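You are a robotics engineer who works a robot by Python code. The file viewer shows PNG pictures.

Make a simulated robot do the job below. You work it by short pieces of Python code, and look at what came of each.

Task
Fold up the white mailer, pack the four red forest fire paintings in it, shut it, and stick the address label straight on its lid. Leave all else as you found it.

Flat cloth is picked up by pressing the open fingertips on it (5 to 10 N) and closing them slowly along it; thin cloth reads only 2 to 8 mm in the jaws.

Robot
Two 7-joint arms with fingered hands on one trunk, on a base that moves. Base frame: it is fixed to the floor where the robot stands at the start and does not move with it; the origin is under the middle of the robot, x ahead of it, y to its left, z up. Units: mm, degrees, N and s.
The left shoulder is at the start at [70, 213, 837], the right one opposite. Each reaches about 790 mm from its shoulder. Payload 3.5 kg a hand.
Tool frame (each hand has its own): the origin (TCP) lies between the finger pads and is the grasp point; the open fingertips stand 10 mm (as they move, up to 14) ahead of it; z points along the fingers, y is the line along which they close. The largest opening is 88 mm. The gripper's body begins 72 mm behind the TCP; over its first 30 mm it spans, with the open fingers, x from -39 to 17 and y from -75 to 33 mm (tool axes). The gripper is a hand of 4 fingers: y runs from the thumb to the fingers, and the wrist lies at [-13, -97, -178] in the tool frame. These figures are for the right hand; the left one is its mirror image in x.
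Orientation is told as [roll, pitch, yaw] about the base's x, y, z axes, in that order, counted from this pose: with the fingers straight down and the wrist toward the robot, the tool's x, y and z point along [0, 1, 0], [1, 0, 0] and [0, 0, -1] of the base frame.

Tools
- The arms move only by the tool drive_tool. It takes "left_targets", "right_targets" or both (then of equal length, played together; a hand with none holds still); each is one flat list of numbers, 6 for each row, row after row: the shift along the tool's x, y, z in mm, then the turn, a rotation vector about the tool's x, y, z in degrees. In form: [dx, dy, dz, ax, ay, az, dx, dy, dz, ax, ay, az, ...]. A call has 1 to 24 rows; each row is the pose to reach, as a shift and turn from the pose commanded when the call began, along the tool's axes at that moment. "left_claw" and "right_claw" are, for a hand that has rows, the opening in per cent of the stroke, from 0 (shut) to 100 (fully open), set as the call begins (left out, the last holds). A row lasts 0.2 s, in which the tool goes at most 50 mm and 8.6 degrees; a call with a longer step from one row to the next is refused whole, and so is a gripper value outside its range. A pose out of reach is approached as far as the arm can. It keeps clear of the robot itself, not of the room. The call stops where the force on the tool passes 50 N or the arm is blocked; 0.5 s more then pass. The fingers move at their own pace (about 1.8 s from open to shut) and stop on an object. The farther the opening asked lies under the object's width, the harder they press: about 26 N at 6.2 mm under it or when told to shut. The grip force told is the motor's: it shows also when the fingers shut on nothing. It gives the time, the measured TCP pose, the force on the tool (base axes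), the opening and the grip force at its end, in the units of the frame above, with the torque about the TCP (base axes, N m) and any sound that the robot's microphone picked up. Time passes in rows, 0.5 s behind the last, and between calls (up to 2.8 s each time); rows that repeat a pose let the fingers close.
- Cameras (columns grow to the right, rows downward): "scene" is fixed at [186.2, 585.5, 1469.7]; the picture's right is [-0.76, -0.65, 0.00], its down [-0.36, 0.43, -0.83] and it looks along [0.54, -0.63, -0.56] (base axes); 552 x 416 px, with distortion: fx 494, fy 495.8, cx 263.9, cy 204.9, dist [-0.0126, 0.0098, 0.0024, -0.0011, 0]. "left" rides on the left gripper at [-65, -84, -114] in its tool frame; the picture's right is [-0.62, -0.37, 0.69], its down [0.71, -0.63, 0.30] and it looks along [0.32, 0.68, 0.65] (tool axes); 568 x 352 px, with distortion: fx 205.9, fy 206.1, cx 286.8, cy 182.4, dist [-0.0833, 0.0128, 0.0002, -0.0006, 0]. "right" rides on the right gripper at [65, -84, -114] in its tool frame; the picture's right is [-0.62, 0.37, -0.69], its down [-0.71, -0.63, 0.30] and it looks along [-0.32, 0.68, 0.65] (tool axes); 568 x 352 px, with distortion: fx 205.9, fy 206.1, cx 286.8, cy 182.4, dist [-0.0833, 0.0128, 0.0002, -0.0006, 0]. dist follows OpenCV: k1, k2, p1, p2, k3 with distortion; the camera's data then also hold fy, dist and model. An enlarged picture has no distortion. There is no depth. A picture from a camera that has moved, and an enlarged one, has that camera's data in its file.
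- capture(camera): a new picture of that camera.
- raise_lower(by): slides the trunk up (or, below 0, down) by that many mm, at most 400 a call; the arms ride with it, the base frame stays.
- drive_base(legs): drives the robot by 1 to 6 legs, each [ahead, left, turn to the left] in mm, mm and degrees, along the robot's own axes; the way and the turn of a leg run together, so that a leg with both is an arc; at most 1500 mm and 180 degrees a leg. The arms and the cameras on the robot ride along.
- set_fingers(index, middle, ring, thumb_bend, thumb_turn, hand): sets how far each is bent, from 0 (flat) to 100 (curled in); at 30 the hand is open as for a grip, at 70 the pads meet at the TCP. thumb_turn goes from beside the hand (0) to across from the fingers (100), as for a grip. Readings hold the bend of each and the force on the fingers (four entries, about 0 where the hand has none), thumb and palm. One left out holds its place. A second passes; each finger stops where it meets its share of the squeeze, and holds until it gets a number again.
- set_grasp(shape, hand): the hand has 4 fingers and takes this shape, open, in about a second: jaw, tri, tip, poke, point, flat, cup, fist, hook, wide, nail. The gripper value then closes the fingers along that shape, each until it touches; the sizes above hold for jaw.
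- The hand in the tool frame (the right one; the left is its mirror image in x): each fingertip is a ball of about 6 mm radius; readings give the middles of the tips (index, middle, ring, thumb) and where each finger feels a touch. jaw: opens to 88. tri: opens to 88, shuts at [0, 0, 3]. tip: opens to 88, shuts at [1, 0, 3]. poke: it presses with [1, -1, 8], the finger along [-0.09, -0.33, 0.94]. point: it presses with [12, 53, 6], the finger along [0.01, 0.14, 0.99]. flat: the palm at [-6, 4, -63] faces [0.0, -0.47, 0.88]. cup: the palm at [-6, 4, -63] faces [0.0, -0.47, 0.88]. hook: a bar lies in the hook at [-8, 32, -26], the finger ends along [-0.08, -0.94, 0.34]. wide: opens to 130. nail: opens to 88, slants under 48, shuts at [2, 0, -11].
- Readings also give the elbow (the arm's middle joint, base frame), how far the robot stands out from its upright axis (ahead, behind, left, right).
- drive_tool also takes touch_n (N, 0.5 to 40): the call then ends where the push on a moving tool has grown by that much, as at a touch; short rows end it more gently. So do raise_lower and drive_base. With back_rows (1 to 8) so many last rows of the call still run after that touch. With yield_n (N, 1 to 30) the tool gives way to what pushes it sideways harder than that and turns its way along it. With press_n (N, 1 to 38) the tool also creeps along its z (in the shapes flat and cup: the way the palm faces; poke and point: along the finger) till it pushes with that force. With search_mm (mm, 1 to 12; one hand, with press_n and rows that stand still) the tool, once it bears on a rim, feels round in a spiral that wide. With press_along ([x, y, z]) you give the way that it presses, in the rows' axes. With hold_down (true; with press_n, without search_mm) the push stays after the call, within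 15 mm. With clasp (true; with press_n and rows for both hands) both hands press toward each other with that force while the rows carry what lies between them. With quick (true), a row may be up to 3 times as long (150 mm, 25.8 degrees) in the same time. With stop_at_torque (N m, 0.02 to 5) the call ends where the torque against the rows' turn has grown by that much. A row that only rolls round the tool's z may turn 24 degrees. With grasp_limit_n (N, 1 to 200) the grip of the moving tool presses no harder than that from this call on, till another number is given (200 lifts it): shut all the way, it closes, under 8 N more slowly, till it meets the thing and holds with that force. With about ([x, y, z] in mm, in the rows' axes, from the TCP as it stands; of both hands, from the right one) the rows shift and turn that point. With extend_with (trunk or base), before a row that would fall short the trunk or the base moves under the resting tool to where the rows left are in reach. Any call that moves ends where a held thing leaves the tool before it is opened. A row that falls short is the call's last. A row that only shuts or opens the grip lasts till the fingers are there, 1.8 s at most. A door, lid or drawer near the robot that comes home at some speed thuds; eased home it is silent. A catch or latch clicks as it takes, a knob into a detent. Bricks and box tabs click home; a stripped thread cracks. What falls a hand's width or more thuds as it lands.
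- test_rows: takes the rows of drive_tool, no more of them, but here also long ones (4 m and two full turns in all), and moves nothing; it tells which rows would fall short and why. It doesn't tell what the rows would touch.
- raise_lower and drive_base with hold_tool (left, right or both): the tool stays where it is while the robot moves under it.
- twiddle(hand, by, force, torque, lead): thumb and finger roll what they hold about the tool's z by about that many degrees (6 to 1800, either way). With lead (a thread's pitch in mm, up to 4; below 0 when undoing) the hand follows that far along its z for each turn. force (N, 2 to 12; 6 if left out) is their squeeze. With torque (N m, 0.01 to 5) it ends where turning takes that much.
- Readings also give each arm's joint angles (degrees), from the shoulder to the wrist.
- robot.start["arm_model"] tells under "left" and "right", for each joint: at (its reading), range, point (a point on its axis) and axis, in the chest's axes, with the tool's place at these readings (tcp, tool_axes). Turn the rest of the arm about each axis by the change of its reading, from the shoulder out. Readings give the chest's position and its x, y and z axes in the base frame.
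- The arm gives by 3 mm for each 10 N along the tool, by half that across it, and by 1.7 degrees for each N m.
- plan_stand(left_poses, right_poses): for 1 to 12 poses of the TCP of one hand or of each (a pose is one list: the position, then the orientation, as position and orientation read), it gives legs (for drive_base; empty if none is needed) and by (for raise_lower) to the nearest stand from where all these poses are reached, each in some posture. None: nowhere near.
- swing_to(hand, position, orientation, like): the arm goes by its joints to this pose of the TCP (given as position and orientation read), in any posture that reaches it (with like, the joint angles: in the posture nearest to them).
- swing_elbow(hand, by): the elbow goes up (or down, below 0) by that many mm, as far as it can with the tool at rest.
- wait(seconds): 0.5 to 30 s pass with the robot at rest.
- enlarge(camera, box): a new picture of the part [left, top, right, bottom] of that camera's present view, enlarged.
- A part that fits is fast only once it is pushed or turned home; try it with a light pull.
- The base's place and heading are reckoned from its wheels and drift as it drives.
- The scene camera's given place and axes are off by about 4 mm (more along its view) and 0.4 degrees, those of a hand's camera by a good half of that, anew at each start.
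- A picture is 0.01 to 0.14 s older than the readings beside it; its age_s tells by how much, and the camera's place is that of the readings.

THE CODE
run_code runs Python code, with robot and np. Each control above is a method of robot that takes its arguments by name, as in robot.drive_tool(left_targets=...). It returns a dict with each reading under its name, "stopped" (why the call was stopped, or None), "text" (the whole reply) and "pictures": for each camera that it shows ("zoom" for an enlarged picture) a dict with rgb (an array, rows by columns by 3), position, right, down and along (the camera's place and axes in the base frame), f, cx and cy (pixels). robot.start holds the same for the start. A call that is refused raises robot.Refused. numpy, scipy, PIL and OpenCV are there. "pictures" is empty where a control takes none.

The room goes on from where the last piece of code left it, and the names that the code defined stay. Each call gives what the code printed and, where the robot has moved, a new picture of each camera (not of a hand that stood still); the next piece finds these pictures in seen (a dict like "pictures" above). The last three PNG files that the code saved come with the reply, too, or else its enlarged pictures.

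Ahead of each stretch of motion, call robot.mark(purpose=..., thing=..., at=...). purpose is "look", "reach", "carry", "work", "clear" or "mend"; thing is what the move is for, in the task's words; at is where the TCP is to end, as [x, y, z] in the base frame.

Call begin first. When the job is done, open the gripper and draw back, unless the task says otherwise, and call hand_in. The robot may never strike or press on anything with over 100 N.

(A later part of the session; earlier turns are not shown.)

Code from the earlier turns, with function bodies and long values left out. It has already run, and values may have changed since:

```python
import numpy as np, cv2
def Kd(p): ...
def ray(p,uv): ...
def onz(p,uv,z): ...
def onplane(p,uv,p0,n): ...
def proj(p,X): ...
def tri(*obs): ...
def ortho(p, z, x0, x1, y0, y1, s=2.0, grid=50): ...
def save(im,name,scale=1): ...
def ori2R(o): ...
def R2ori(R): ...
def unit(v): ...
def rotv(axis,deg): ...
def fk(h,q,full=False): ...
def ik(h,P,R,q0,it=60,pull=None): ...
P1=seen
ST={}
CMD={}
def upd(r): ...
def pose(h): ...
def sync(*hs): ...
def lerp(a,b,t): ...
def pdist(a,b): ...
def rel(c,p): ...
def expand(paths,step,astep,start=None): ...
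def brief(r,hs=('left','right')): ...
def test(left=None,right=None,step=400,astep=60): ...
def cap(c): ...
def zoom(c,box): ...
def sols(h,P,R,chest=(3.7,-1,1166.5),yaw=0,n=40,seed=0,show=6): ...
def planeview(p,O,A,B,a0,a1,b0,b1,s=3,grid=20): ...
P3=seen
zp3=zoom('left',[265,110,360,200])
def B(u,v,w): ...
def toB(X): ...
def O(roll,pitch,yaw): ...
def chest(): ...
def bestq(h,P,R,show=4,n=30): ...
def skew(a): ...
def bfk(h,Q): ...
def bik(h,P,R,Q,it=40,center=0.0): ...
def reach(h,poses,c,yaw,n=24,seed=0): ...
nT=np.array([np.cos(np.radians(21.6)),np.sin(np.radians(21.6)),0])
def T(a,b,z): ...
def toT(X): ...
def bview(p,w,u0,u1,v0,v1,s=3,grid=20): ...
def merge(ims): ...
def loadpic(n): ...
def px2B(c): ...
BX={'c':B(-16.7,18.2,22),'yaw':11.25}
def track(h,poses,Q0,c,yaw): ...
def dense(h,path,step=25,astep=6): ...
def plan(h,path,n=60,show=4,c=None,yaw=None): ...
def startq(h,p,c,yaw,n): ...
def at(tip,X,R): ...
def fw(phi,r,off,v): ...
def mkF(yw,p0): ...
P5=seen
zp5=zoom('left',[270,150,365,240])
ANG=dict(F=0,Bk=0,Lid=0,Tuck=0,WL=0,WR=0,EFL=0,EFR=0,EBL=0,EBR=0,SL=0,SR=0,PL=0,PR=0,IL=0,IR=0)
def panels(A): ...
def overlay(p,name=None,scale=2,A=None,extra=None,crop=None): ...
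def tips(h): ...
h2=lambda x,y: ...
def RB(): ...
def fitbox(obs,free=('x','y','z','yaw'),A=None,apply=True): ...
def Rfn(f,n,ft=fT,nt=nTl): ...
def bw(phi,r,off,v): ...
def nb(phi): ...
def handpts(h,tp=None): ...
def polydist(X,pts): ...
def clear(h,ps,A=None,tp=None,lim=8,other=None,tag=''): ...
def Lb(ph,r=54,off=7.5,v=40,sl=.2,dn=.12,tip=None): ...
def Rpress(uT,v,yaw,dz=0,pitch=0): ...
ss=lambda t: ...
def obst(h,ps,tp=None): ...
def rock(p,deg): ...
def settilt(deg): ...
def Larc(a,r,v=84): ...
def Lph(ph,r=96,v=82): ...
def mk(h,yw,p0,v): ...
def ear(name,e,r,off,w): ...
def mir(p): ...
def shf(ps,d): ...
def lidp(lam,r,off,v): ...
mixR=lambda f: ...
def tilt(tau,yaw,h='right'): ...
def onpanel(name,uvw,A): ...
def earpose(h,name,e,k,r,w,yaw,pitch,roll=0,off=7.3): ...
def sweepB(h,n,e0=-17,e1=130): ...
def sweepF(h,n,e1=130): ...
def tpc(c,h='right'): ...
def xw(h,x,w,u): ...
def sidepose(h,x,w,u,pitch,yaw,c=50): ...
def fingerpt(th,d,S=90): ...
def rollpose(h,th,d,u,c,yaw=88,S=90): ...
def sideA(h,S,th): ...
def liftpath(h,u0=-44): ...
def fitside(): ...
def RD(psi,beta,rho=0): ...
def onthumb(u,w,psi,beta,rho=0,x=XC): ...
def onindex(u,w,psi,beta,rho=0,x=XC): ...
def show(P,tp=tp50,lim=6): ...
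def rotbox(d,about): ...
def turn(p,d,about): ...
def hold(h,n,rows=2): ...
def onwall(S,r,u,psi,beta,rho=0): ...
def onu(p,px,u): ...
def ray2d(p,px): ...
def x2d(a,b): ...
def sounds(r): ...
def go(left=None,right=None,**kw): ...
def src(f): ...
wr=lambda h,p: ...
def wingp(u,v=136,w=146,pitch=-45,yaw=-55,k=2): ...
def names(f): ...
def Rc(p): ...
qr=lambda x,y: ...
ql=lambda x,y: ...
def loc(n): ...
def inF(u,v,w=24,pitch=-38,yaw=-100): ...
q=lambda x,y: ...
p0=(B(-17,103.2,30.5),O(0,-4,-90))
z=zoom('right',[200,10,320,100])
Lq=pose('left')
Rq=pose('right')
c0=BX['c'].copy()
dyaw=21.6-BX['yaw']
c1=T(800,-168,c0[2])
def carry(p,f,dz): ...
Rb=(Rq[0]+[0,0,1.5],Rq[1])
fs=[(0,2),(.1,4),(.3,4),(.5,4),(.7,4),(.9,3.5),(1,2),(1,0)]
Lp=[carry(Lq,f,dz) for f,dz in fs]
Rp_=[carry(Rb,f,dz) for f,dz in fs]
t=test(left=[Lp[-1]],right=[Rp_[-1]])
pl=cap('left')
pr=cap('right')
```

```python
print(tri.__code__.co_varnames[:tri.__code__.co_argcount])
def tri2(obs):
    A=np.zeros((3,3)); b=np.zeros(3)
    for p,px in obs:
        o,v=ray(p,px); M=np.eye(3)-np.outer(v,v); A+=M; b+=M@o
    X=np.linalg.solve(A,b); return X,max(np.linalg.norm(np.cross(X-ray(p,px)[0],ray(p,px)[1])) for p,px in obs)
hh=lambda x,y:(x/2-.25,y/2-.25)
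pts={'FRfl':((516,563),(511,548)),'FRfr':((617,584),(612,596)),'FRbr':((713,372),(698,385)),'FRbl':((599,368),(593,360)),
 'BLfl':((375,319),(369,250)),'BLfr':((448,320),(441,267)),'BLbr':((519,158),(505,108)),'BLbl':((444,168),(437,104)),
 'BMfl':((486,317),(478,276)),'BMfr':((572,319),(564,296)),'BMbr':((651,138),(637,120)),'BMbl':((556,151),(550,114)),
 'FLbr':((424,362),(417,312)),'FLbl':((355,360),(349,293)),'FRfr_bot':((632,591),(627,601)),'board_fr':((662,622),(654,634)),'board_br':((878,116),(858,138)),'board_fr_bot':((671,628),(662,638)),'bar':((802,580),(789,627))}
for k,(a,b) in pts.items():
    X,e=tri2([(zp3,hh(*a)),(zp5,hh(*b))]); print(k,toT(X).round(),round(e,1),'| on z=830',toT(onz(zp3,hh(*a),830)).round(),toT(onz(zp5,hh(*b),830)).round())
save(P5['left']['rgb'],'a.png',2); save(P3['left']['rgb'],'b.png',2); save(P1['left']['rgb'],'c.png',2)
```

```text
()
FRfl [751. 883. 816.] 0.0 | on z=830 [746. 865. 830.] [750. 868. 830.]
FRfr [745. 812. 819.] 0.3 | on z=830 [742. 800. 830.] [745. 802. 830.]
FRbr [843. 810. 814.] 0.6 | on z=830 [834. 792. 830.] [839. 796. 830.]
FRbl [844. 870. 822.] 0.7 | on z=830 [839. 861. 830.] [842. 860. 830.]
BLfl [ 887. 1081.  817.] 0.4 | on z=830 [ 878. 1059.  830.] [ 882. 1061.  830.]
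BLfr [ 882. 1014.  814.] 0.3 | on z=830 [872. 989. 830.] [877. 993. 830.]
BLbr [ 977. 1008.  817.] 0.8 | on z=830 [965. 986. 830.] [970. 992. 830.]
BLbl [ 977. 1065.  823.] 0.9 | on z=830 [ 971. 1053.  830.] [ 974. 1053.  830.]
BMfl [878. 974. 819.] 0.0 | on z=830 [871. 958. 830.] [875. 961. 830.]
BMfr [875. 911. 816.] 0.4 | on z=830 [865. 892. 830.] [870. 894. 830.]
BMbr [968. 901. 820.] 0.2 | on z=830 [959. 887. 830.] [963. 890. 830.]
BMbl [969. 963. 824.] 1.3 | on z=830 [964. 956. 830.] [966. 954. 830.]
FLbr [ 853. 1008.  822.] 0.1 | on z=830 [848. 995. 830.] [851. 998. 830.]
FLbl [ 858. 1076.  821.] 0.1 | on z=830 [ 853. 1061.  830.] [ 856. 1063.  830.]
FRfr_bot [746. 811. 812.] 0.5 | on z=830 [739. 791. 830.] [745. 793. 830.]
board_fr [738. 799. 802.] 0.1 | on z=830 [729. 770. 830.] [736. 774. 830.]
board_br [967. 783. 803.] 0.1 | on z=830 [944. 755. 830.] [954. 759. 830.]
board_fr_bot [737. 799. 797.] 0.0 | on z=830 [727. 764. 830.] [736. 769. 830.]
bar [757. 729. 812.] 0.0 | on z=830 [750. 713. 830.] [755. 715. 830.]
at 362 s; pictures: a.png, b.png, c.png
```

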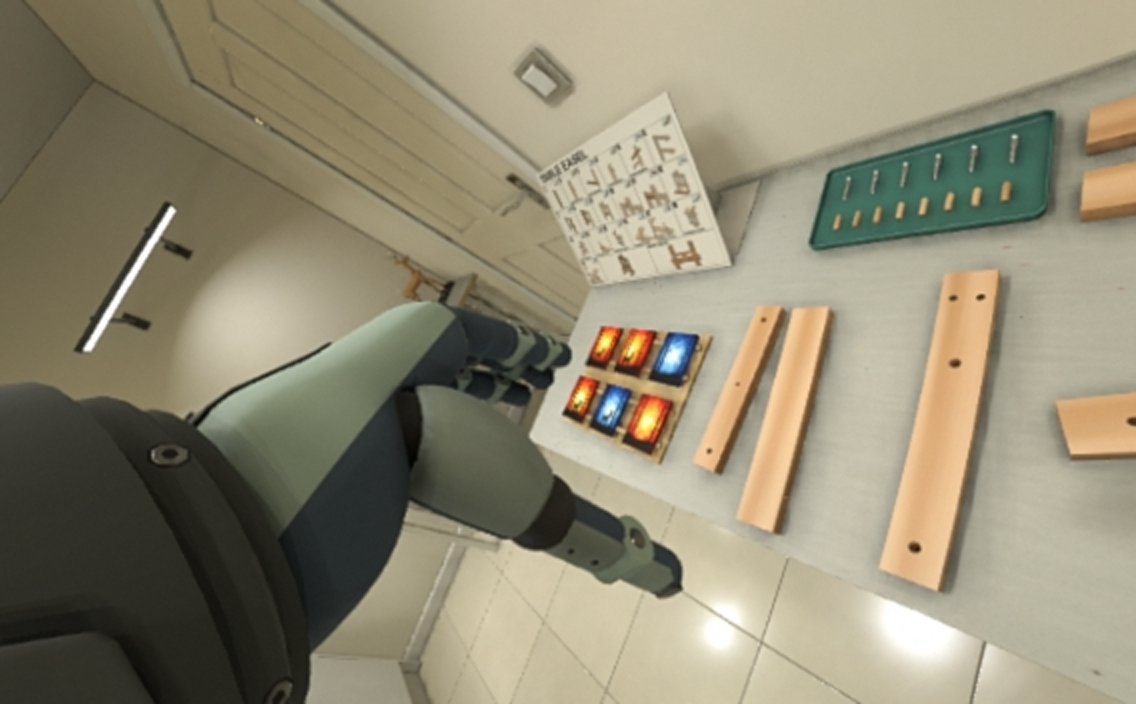

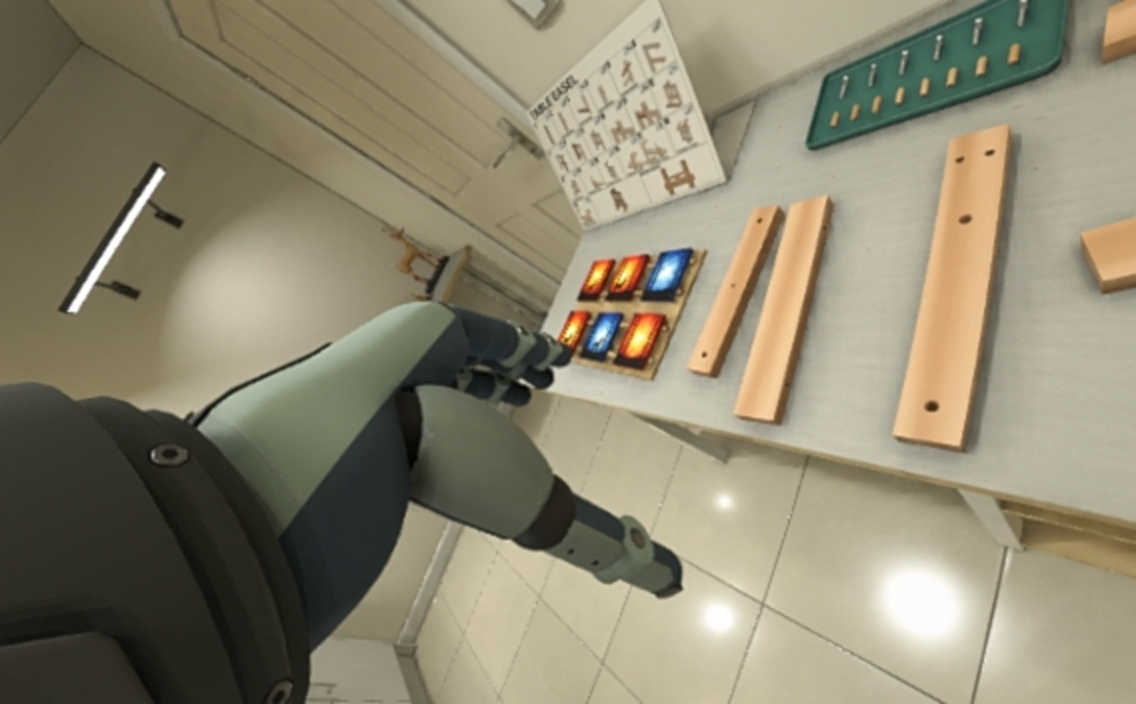

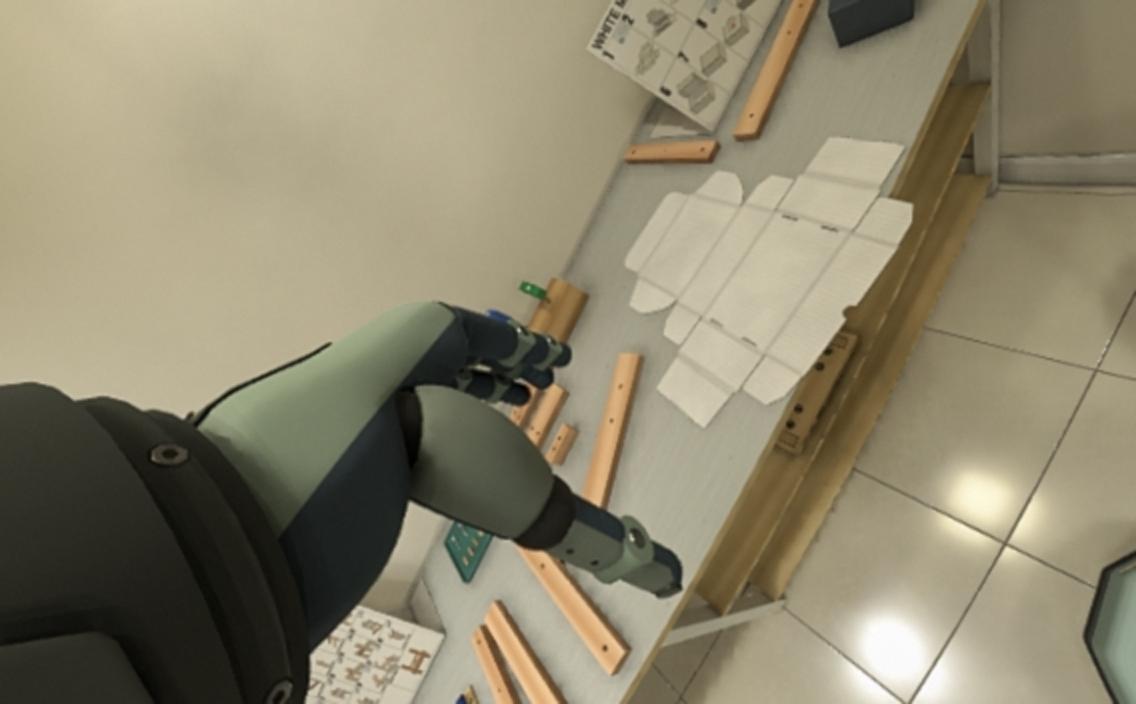

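```python
TR=lambda roll,pitch,yaw: rotv([0,0,1],21.6)@ori2R([roll,pitch,yaw])
Lq=pose('left'); Rq=pose('right'); sync('left'); CMD['right']=(Rq[0]-[0,0,1.5],Rq[1])
Ltr=(T(780,-158+100,935),TR(0,0,-90)); Rtr=(T(780,-158-100,935),TR(0,0,90))
Lp=[(Lq[0]+[0,0,dz],Lq[1]) for dz in (0,0,0,15,40,65)]; Rp_=[(Rq[0]+[0,0,dz],Rq[1]) for dz in (1,1,1,20,52,80)]
n=10
Lp+=[lerp(Lp[-1],Ltr,min(1,(i+1)/6)) for i in range(n)]; Rp_+=[lerp(Rp_[-1],Rtr,(i+1)/n) for i in range(n)]
for i in range(3,16,2):
    clear('right',Rp_[i],tp=tpc(40,'right'),lim=12,other=(Lp[i],tpc(40,'left')),tag='R%d'%i); clear('left',Lp[i],tp=tpc(40,'left'),lim=12,tag='L%d'%i)
t=test(left=[Lp[5],Lp[-1]],right=[Rp_[5],Rp_[-1]]); print(t['text'][:100])
```

```text
R3 {'F:thumb1': 2, 'F:thumb2': 5}
L3 {'SL:thumb2': 10}
R5 {}
L5 {}
R7 {}
L7 {}
R9 {}
L9 {}
R11 {}
L11 {}
R13 {}
L13 {}
R15 {}
L15 {}
every row is in reach
left fingertips at the last pose, as now bent (base frame): [[750.0, 213.0, 932.0], [763.0, 218.0, 932.0], [776.0, 223.0, 934.0], [740.0, 253.0, 931.0]]
right fingertips at the last pose, as now bent (base frame): [[815.0, 46.0, 933.0], [829.0, 49.0, 935.0], [842.0, 51.0, 937.0], [820.0, 37.0, 934.0]]
every row is in reach
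left fingertips at the last pose, as now bent (base frame): [[750.0, 213.0, 93
at 362 s; pictures: scene
```

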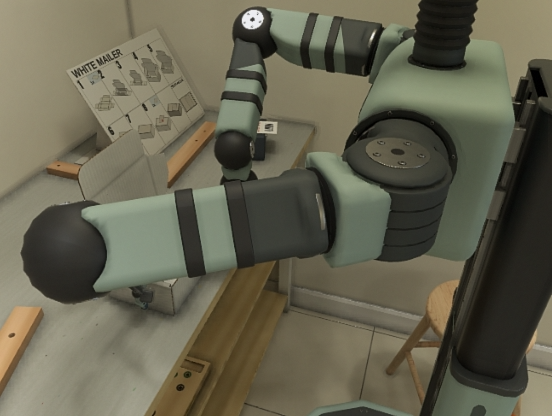

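```python
for i in range(2,6): Rp_[i]=(Rp_[i][0]-nT*3,Rp_[i][1])
robot.mark(purpose='clear',thing='white mailer',at=[float(x) for x in Rtr[0]])
r=go(left=Lp,right=Rp_,left_claw=50,right_claw=50,astep=8.5)
pl=cap('left'); overlay(pl,'l.png',scale=3,crop=(150,30,490,352)); pr=cap('right'); overlay(pr,'r.png',scale=3,crop=(80,30,420,352))
```

```text
t 365.9 stopped: None
  left [747.1, 233.0, 935.1] [-0.2, -0.1, -68.9] F [-0.4, -0.3, -0.1] T [0.0, 0.03, 0.02] w 42.7 ff [0.1, 0.0, 0.1, 0.1, 0.1, 0.0] q [105.4, 41.3, 58.8, 102.6, 32.5, -23.5, -111.2]
  right [820.8, 46.7, 936.8] [0.2, 0.1, 111.4] F [0.6, 0.4, 1.1] T [0.0, 0.03, -0.03] w 43.7 ff [0.1, 0.0, 0.0, 0.0, 0.0, 0.0] q [114.8, 34.5, 42.7, 103.4, 17.4, -25.4, -103.4]
  > left joints allow a turn about the tool's z of: [110.0, -300.0]
  > right joints allow a turn about the tool's z of: [210.0, -110.0]
at 366 s; pictures: scene, right, left, l.png, r.png
```

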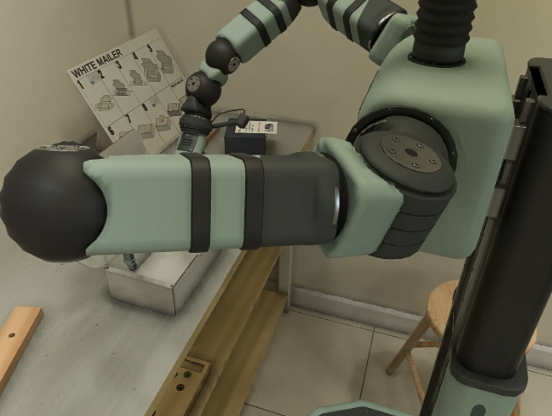

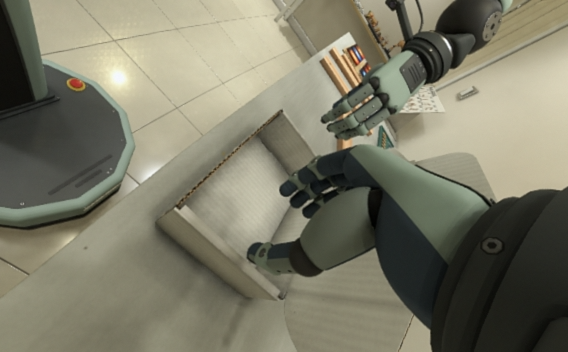

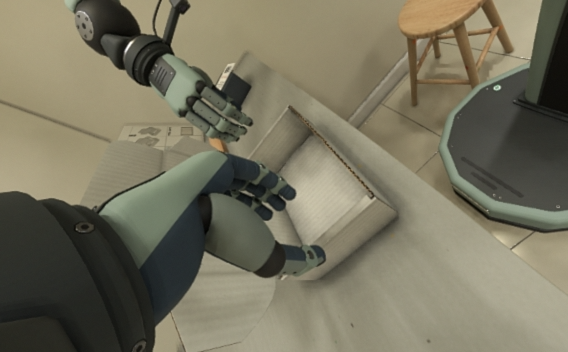

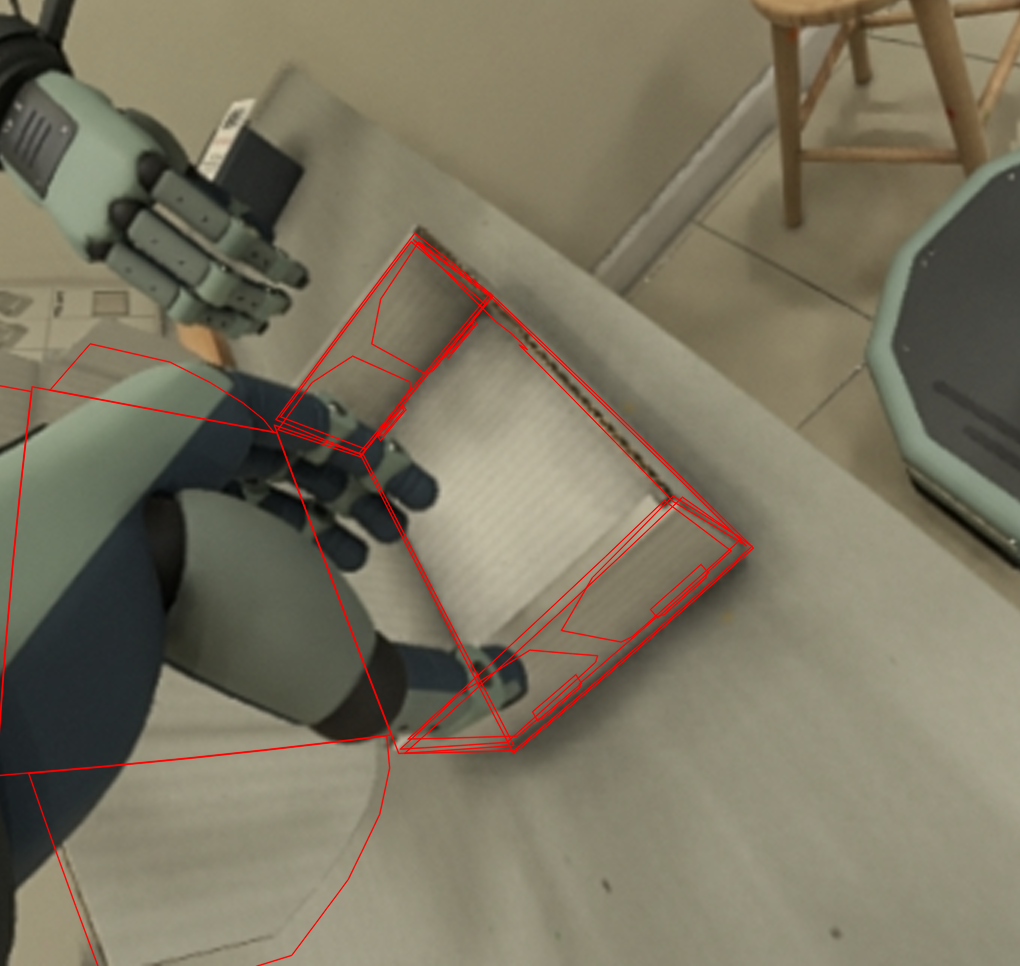

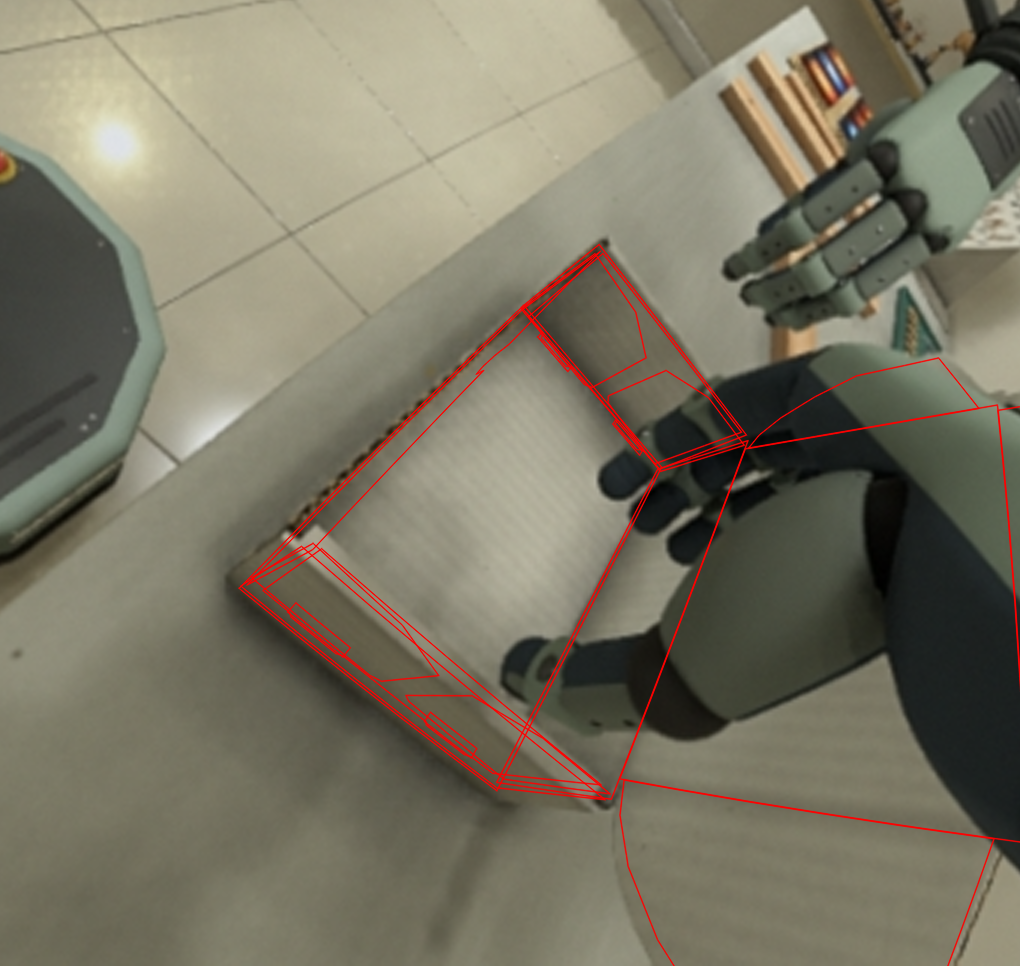

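```python
def zoomat(cam,X,half=30):
    p=cap(cam); c=proj(p,[X])[0]; hx=half*568/352 if cam!='scene' else half*552/416
    return zoom(cam,[int(c[0]-hx),int(c[1]-half),int(c[0]+hx),int(c[1]+half)])
za=zoomat('right',B(0,101,8),34); zb=zoomat('left',B(0,-101,8),34)
save(za['rgb'],'a.png',2); save(zb['rgb'],'b.png',2)
PBOXL=cap('left'); PBOXR=cap('right')
```

```text
at 366 s; pictures: a.png, b.png
```

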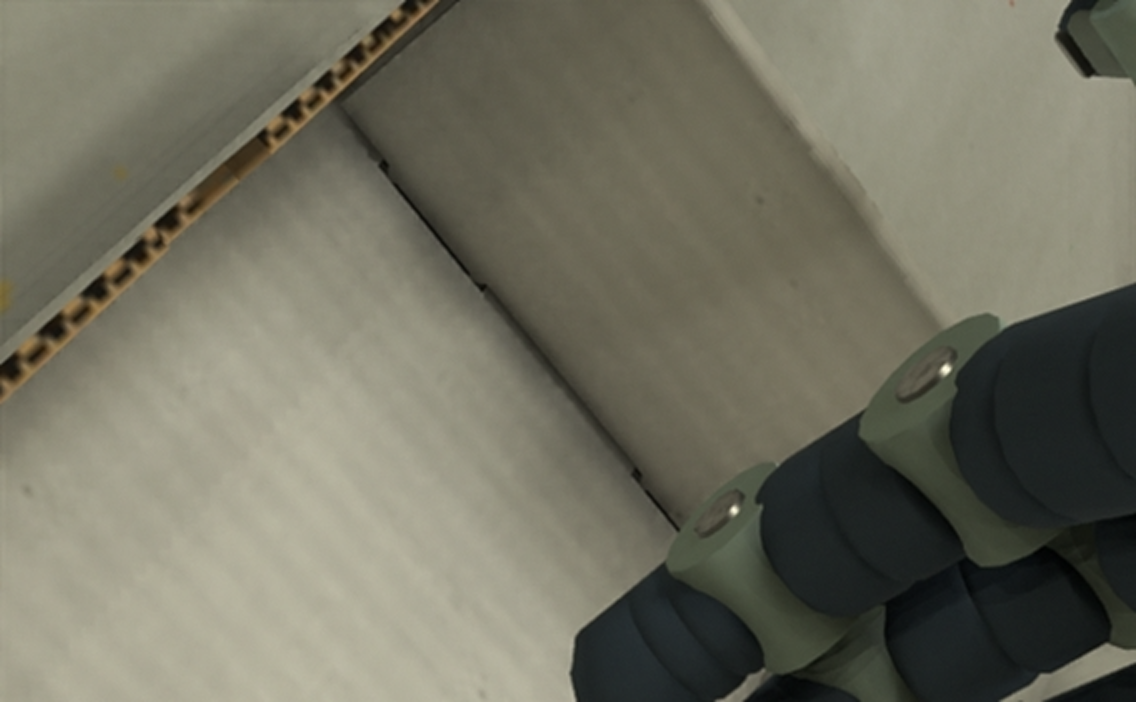

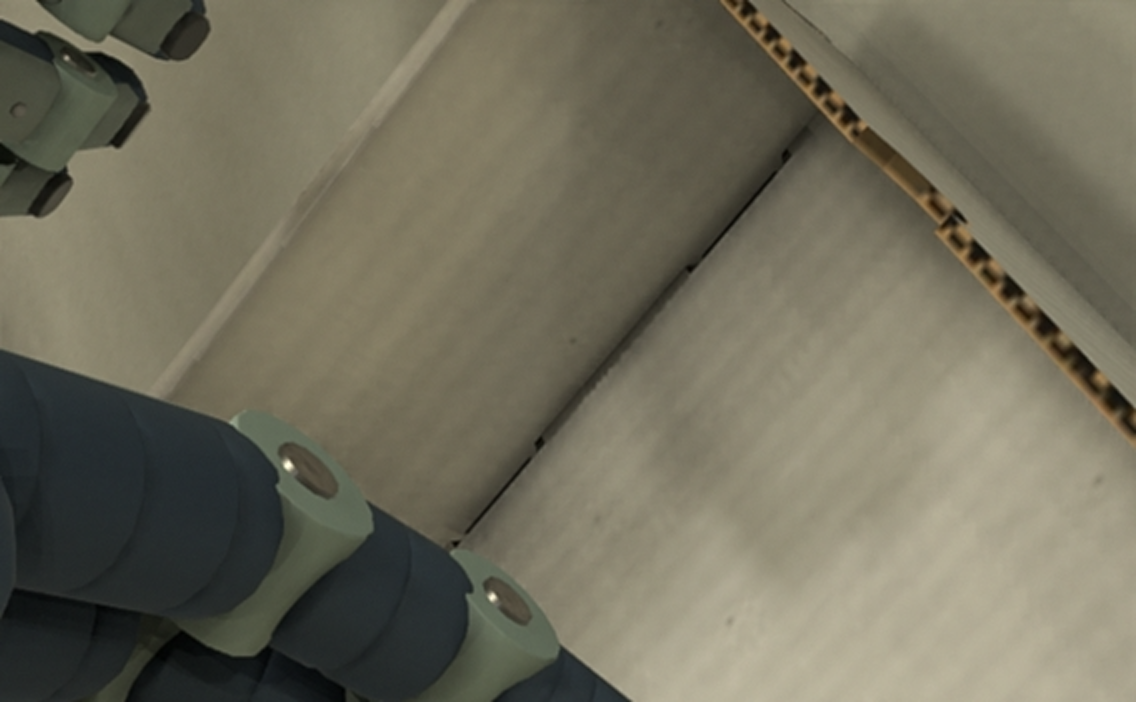

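```python
def basepose():
    x,y,hd=ST['robot x, y, heading']; return np.array([x,y,0.]),hd
def leg_to(a,b,hd=21.6):
    p,h0=basepose(); d=T(a,b,0)-p; dh=hd-h0; m=np.radians(h0+dh/2)
    return [float(d[0]*np.cos(m)+d[1]*np.sin(m)),float(-d[0]*np.sin(m)+d[1]*np.cos(m)),float(dh)]
print(toT(basepose()[0]),basepose()[1],toT(np.array(ST['right_elbow'])),toT(np.array(ST['left_elbow'])),ST['stands out'])
lg=leg_to(322,935,21.2); print(lg)
robot.mark(purpose='reach',thing='red forest fire paintings',at=[float(x) for x in T(780,1035,935)])
r=robot.drive_base(legs=[lg]); upd(r); sync('left'); sync('right'); brief(r); print(toT(basepose()[0]),basepose()[1])
pl=cap('left'); pr=cap('right'); save(pl['rgb'],'l.png',2); save(pr['rgb'],'r.png',2)
```

```text
[ 321.10355757 -157.67886769    0.        ] 21.2 [ 627.31526067 -521.66317076 1296.2       ] [ 628.00423224  227.92168455 1254.4       ] [518.0, 265.0, 465.0, 441.0]
[-6.731855014577263, 1092.6584981712824, 0.0]
t 371.6 stopped: None
  left [356.3, 1226.6, 934.4] [0.0, -0.3, -69.5] F [-0.5, 1.3, -0.3] T [-0.04, 0.01, 0.03] w 42.7 ff [0.0, 0.0, 0.0, 0.0, 0.1, 0.1] q [105.4, 41.3, 58.8, 102.5, 32.5, -23.6, -111.2]
  right [427.3, 1040.3, 935.9] [0.1, 0.4, 110.7] F [0.1, -0.6, 0.0] T [-0.01, -0.04, 0.03] w 43.7 ff [0.1, 0.0, 0.1, 0.0, 0.0, 0.1] q [114.7, 34.5, 42.7, 103.5, 17.4, -25.2, -103.3]
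[325.99325506 913.00854742   0.        ] 20.8
at 372 s; pictures: scene, right, left, l.png, r.png
```

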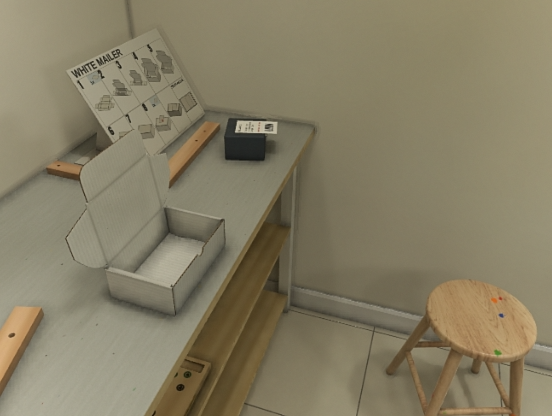

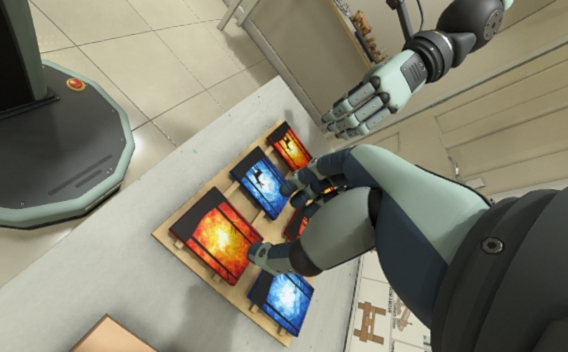

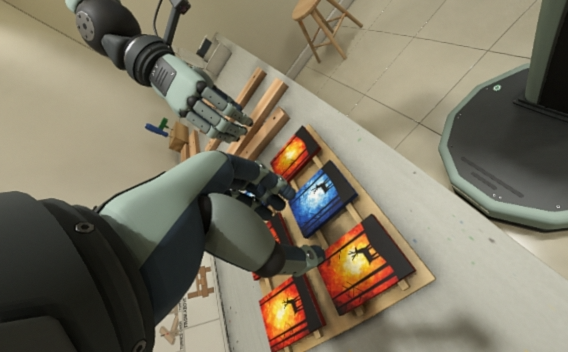

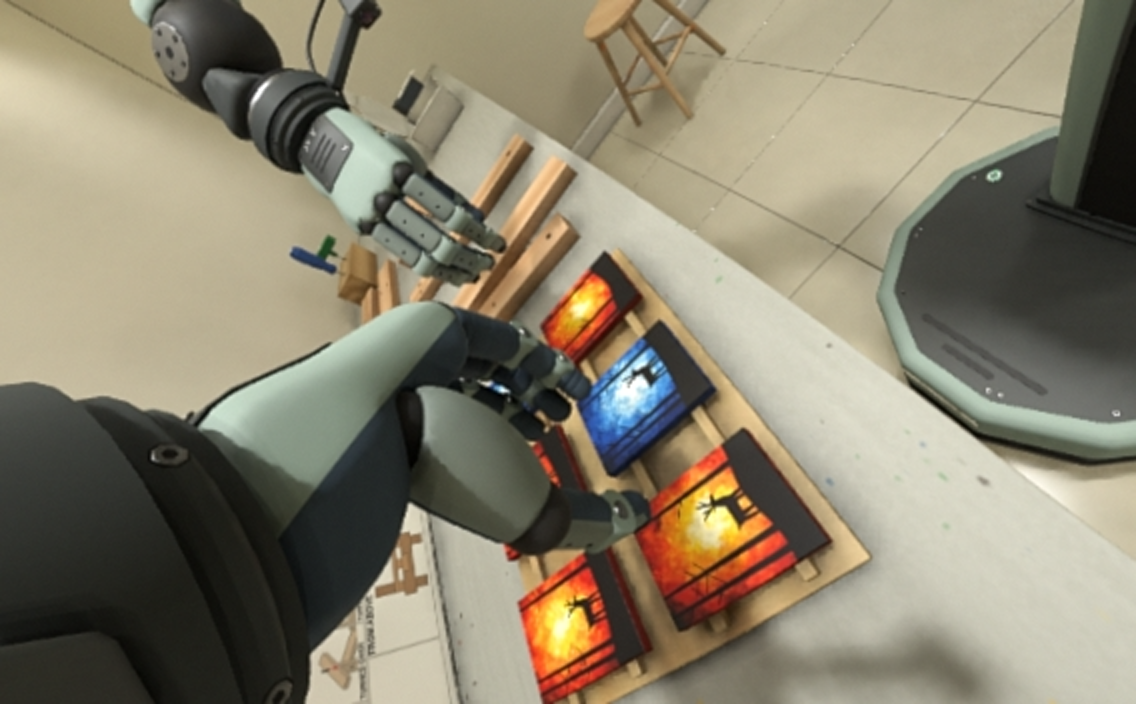

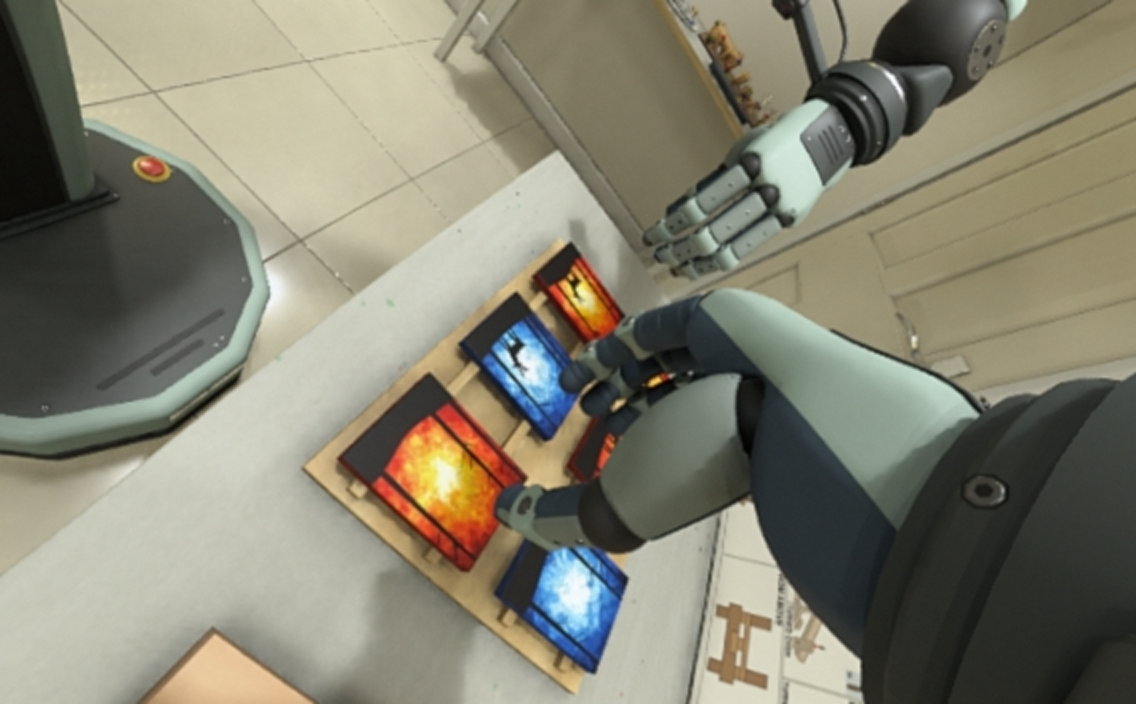

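```python
S_free=cap('scene'); zSbox=zoom('scene',[50,120,250,320]); zSlab=zoom('scene',[215,105,295,165]); zSsheet=zoom('scene',[90,80,220,178])
zl1=zoom('left',[250,115,450,239]); zl2=zoom('left',[240,200,460,352]); zr1=zoom('right',[140,110,340,234]); zr2=zoom('right',[140,175,340,299])
save(zl1['rgb'],'a.png',2); save(zl2['rgb'],'b.png',2); save(zr1['rgb'],'c.png',2)
```

```text
at 372 s; pictures: a.png, b.png, c.png
```

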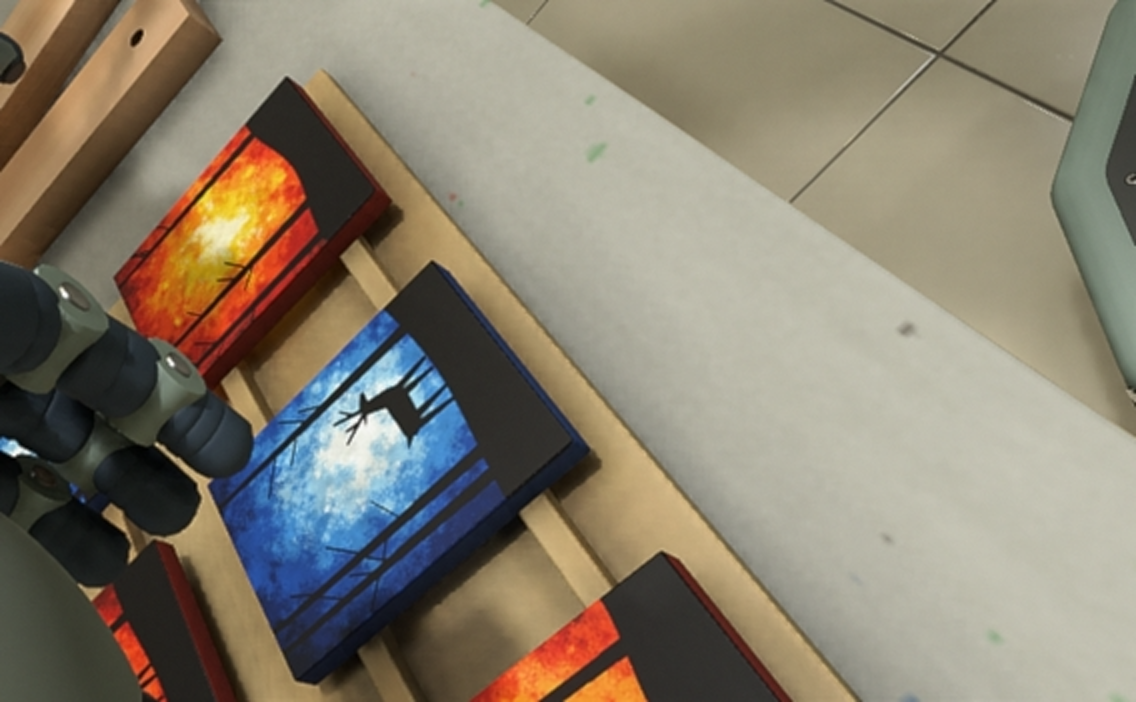

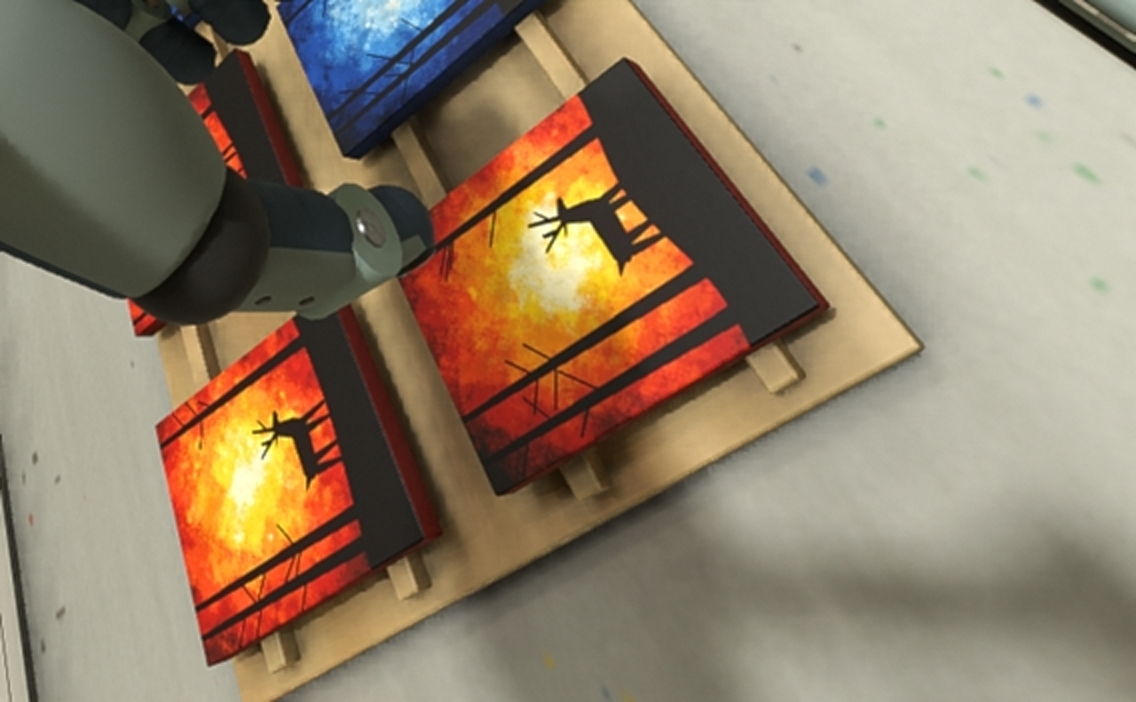

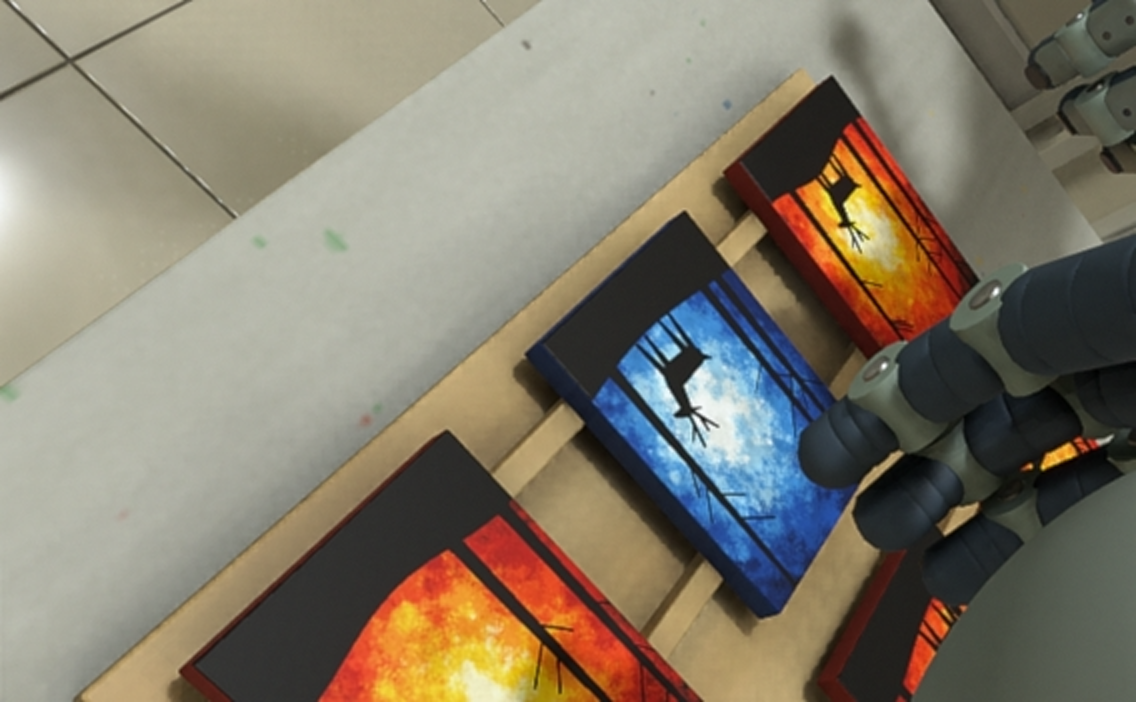

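```python
save(zr2['rgb'],'a.png',2); save(zSlab['rgb'],'b.png',2); save(zSsheet['rgb'],'c.png',2)
```

```text
at 372 s; pictures: a.png, b.png, c.png
```

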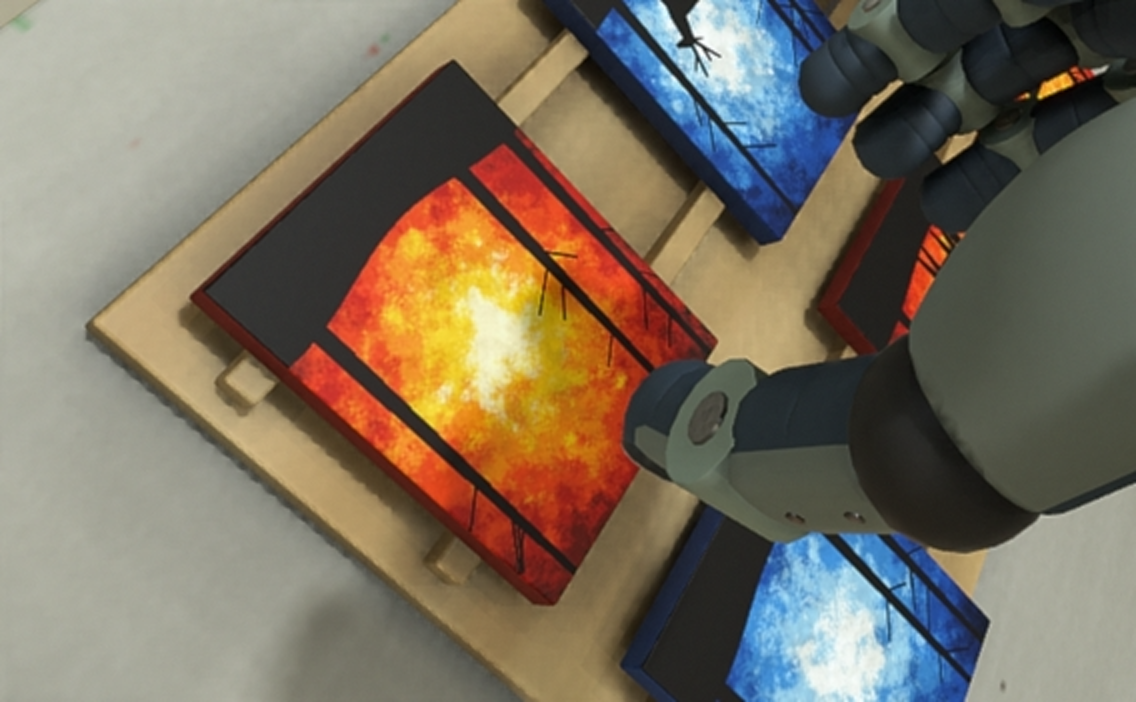

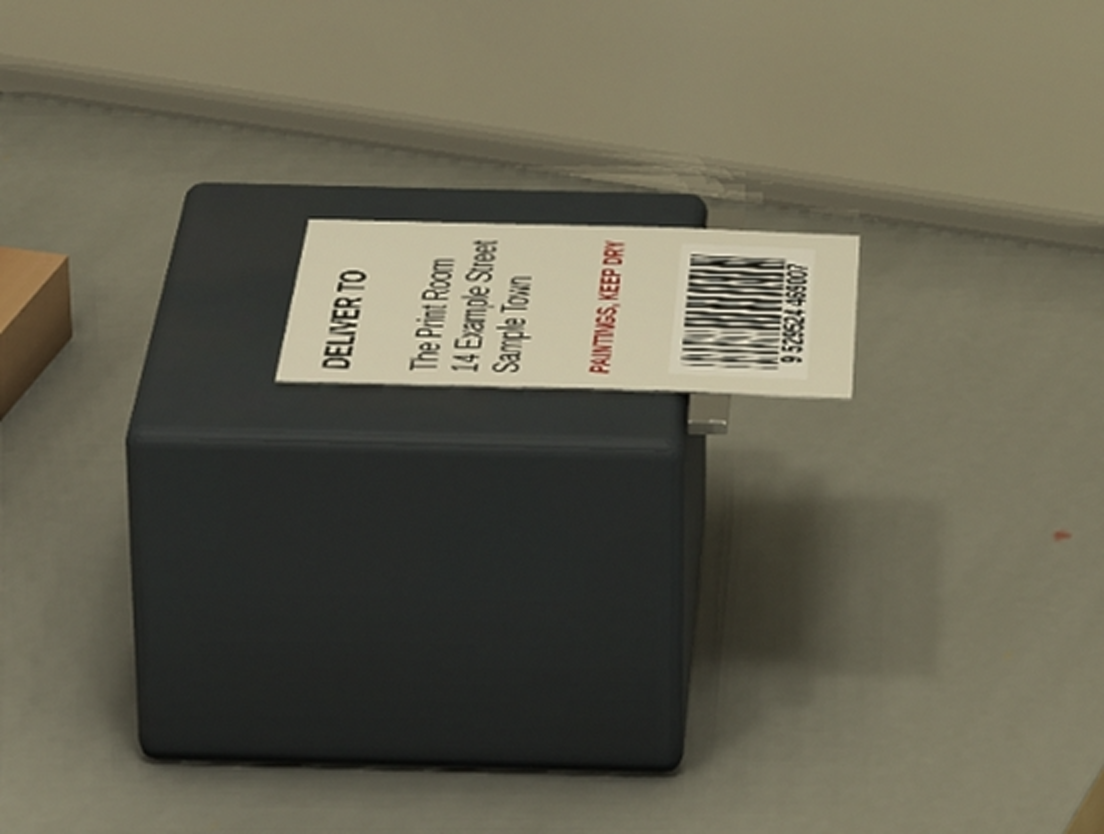

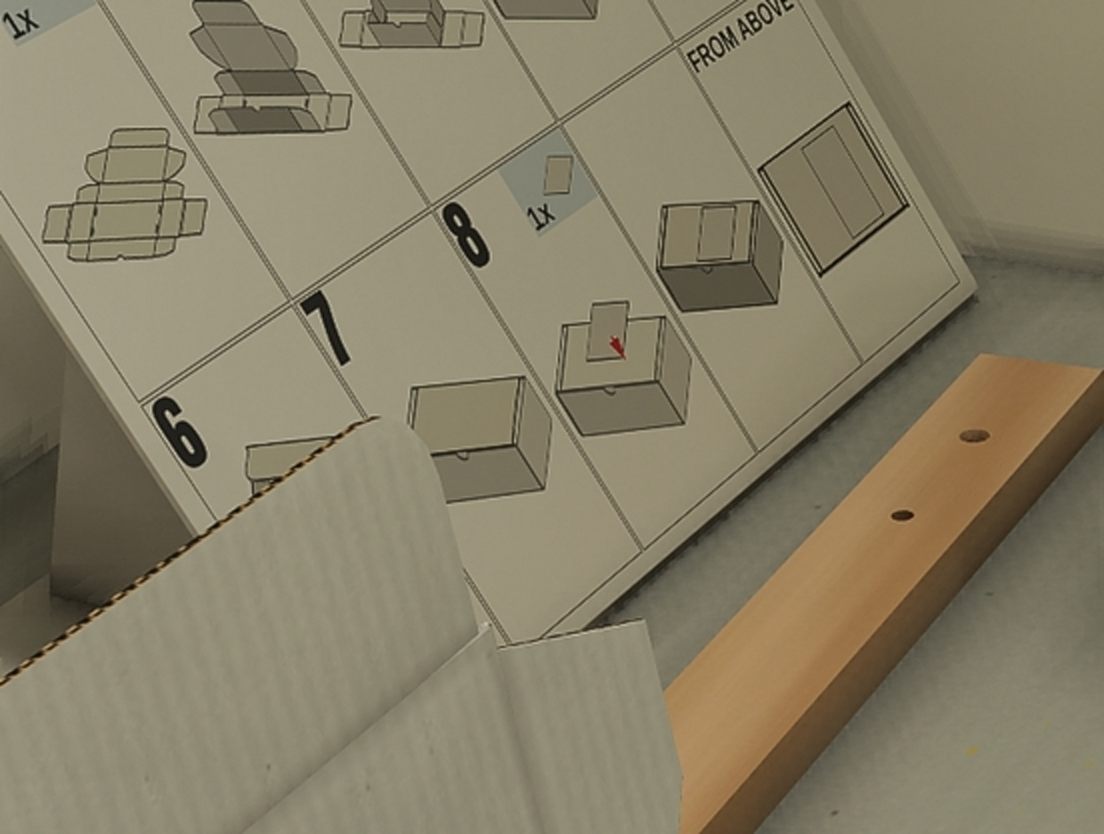

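```python
S={'FRfr':[(zl1,289,77),(zr2,203,292)],'FRfl':[(zl1,380,190),(zr2,454,60)],'FRbr':[(zl1,114,277),(zr2,553,603)],
'FMfr':[(zl1,433,261),(zr1,543,343)],'FMfl':[(zl1,574,441),(zr1,686,210)],'FMbr':[(zl1,209,486),(zr1,778,614)],
'FLfr':[(zl2,625,58),(zr1,738,160)],'FLfl':[(zl2,819,307),(zr1,832,76)],'BMfr':[(zl2,238,50),(zr2,838,306)],
'brdFR':[(zl1,321,69),(zr2,87,326)],'brdFL':[(zl2,921,347),(zr1,803,69)]}
for k,o in S.items():
    X,e=tri2([(p,hh(x,y)) for p,x,y in o]); print(k,toT(X).round(1),round(e,1))
```

```text
FRfr [741.1 791.5 823.3] 1.0
FRfl [745.8 861.5 824.9] 0.8
FRbr [835.2 784.6 824.4] 0.1
FMfr [748.5 896.3 826.4] 1.1
FMfl [753.2 964.7 828. ] 1.2
FMbr [842.2 888.9 825.7] 0.0
FLfr [755.2 996.8 828.2] 1.4
FLfl [ 760.4 1064.3  829.4] 1.3
BMfr [868.2 887.5 825.2] 0.7
brdFR [732.8 779.8 806.1] 1.6
brdFL [ 753.6 1077.5  812.6] 0.9
at 372 s; pictures: none, as the robot has not moved
```

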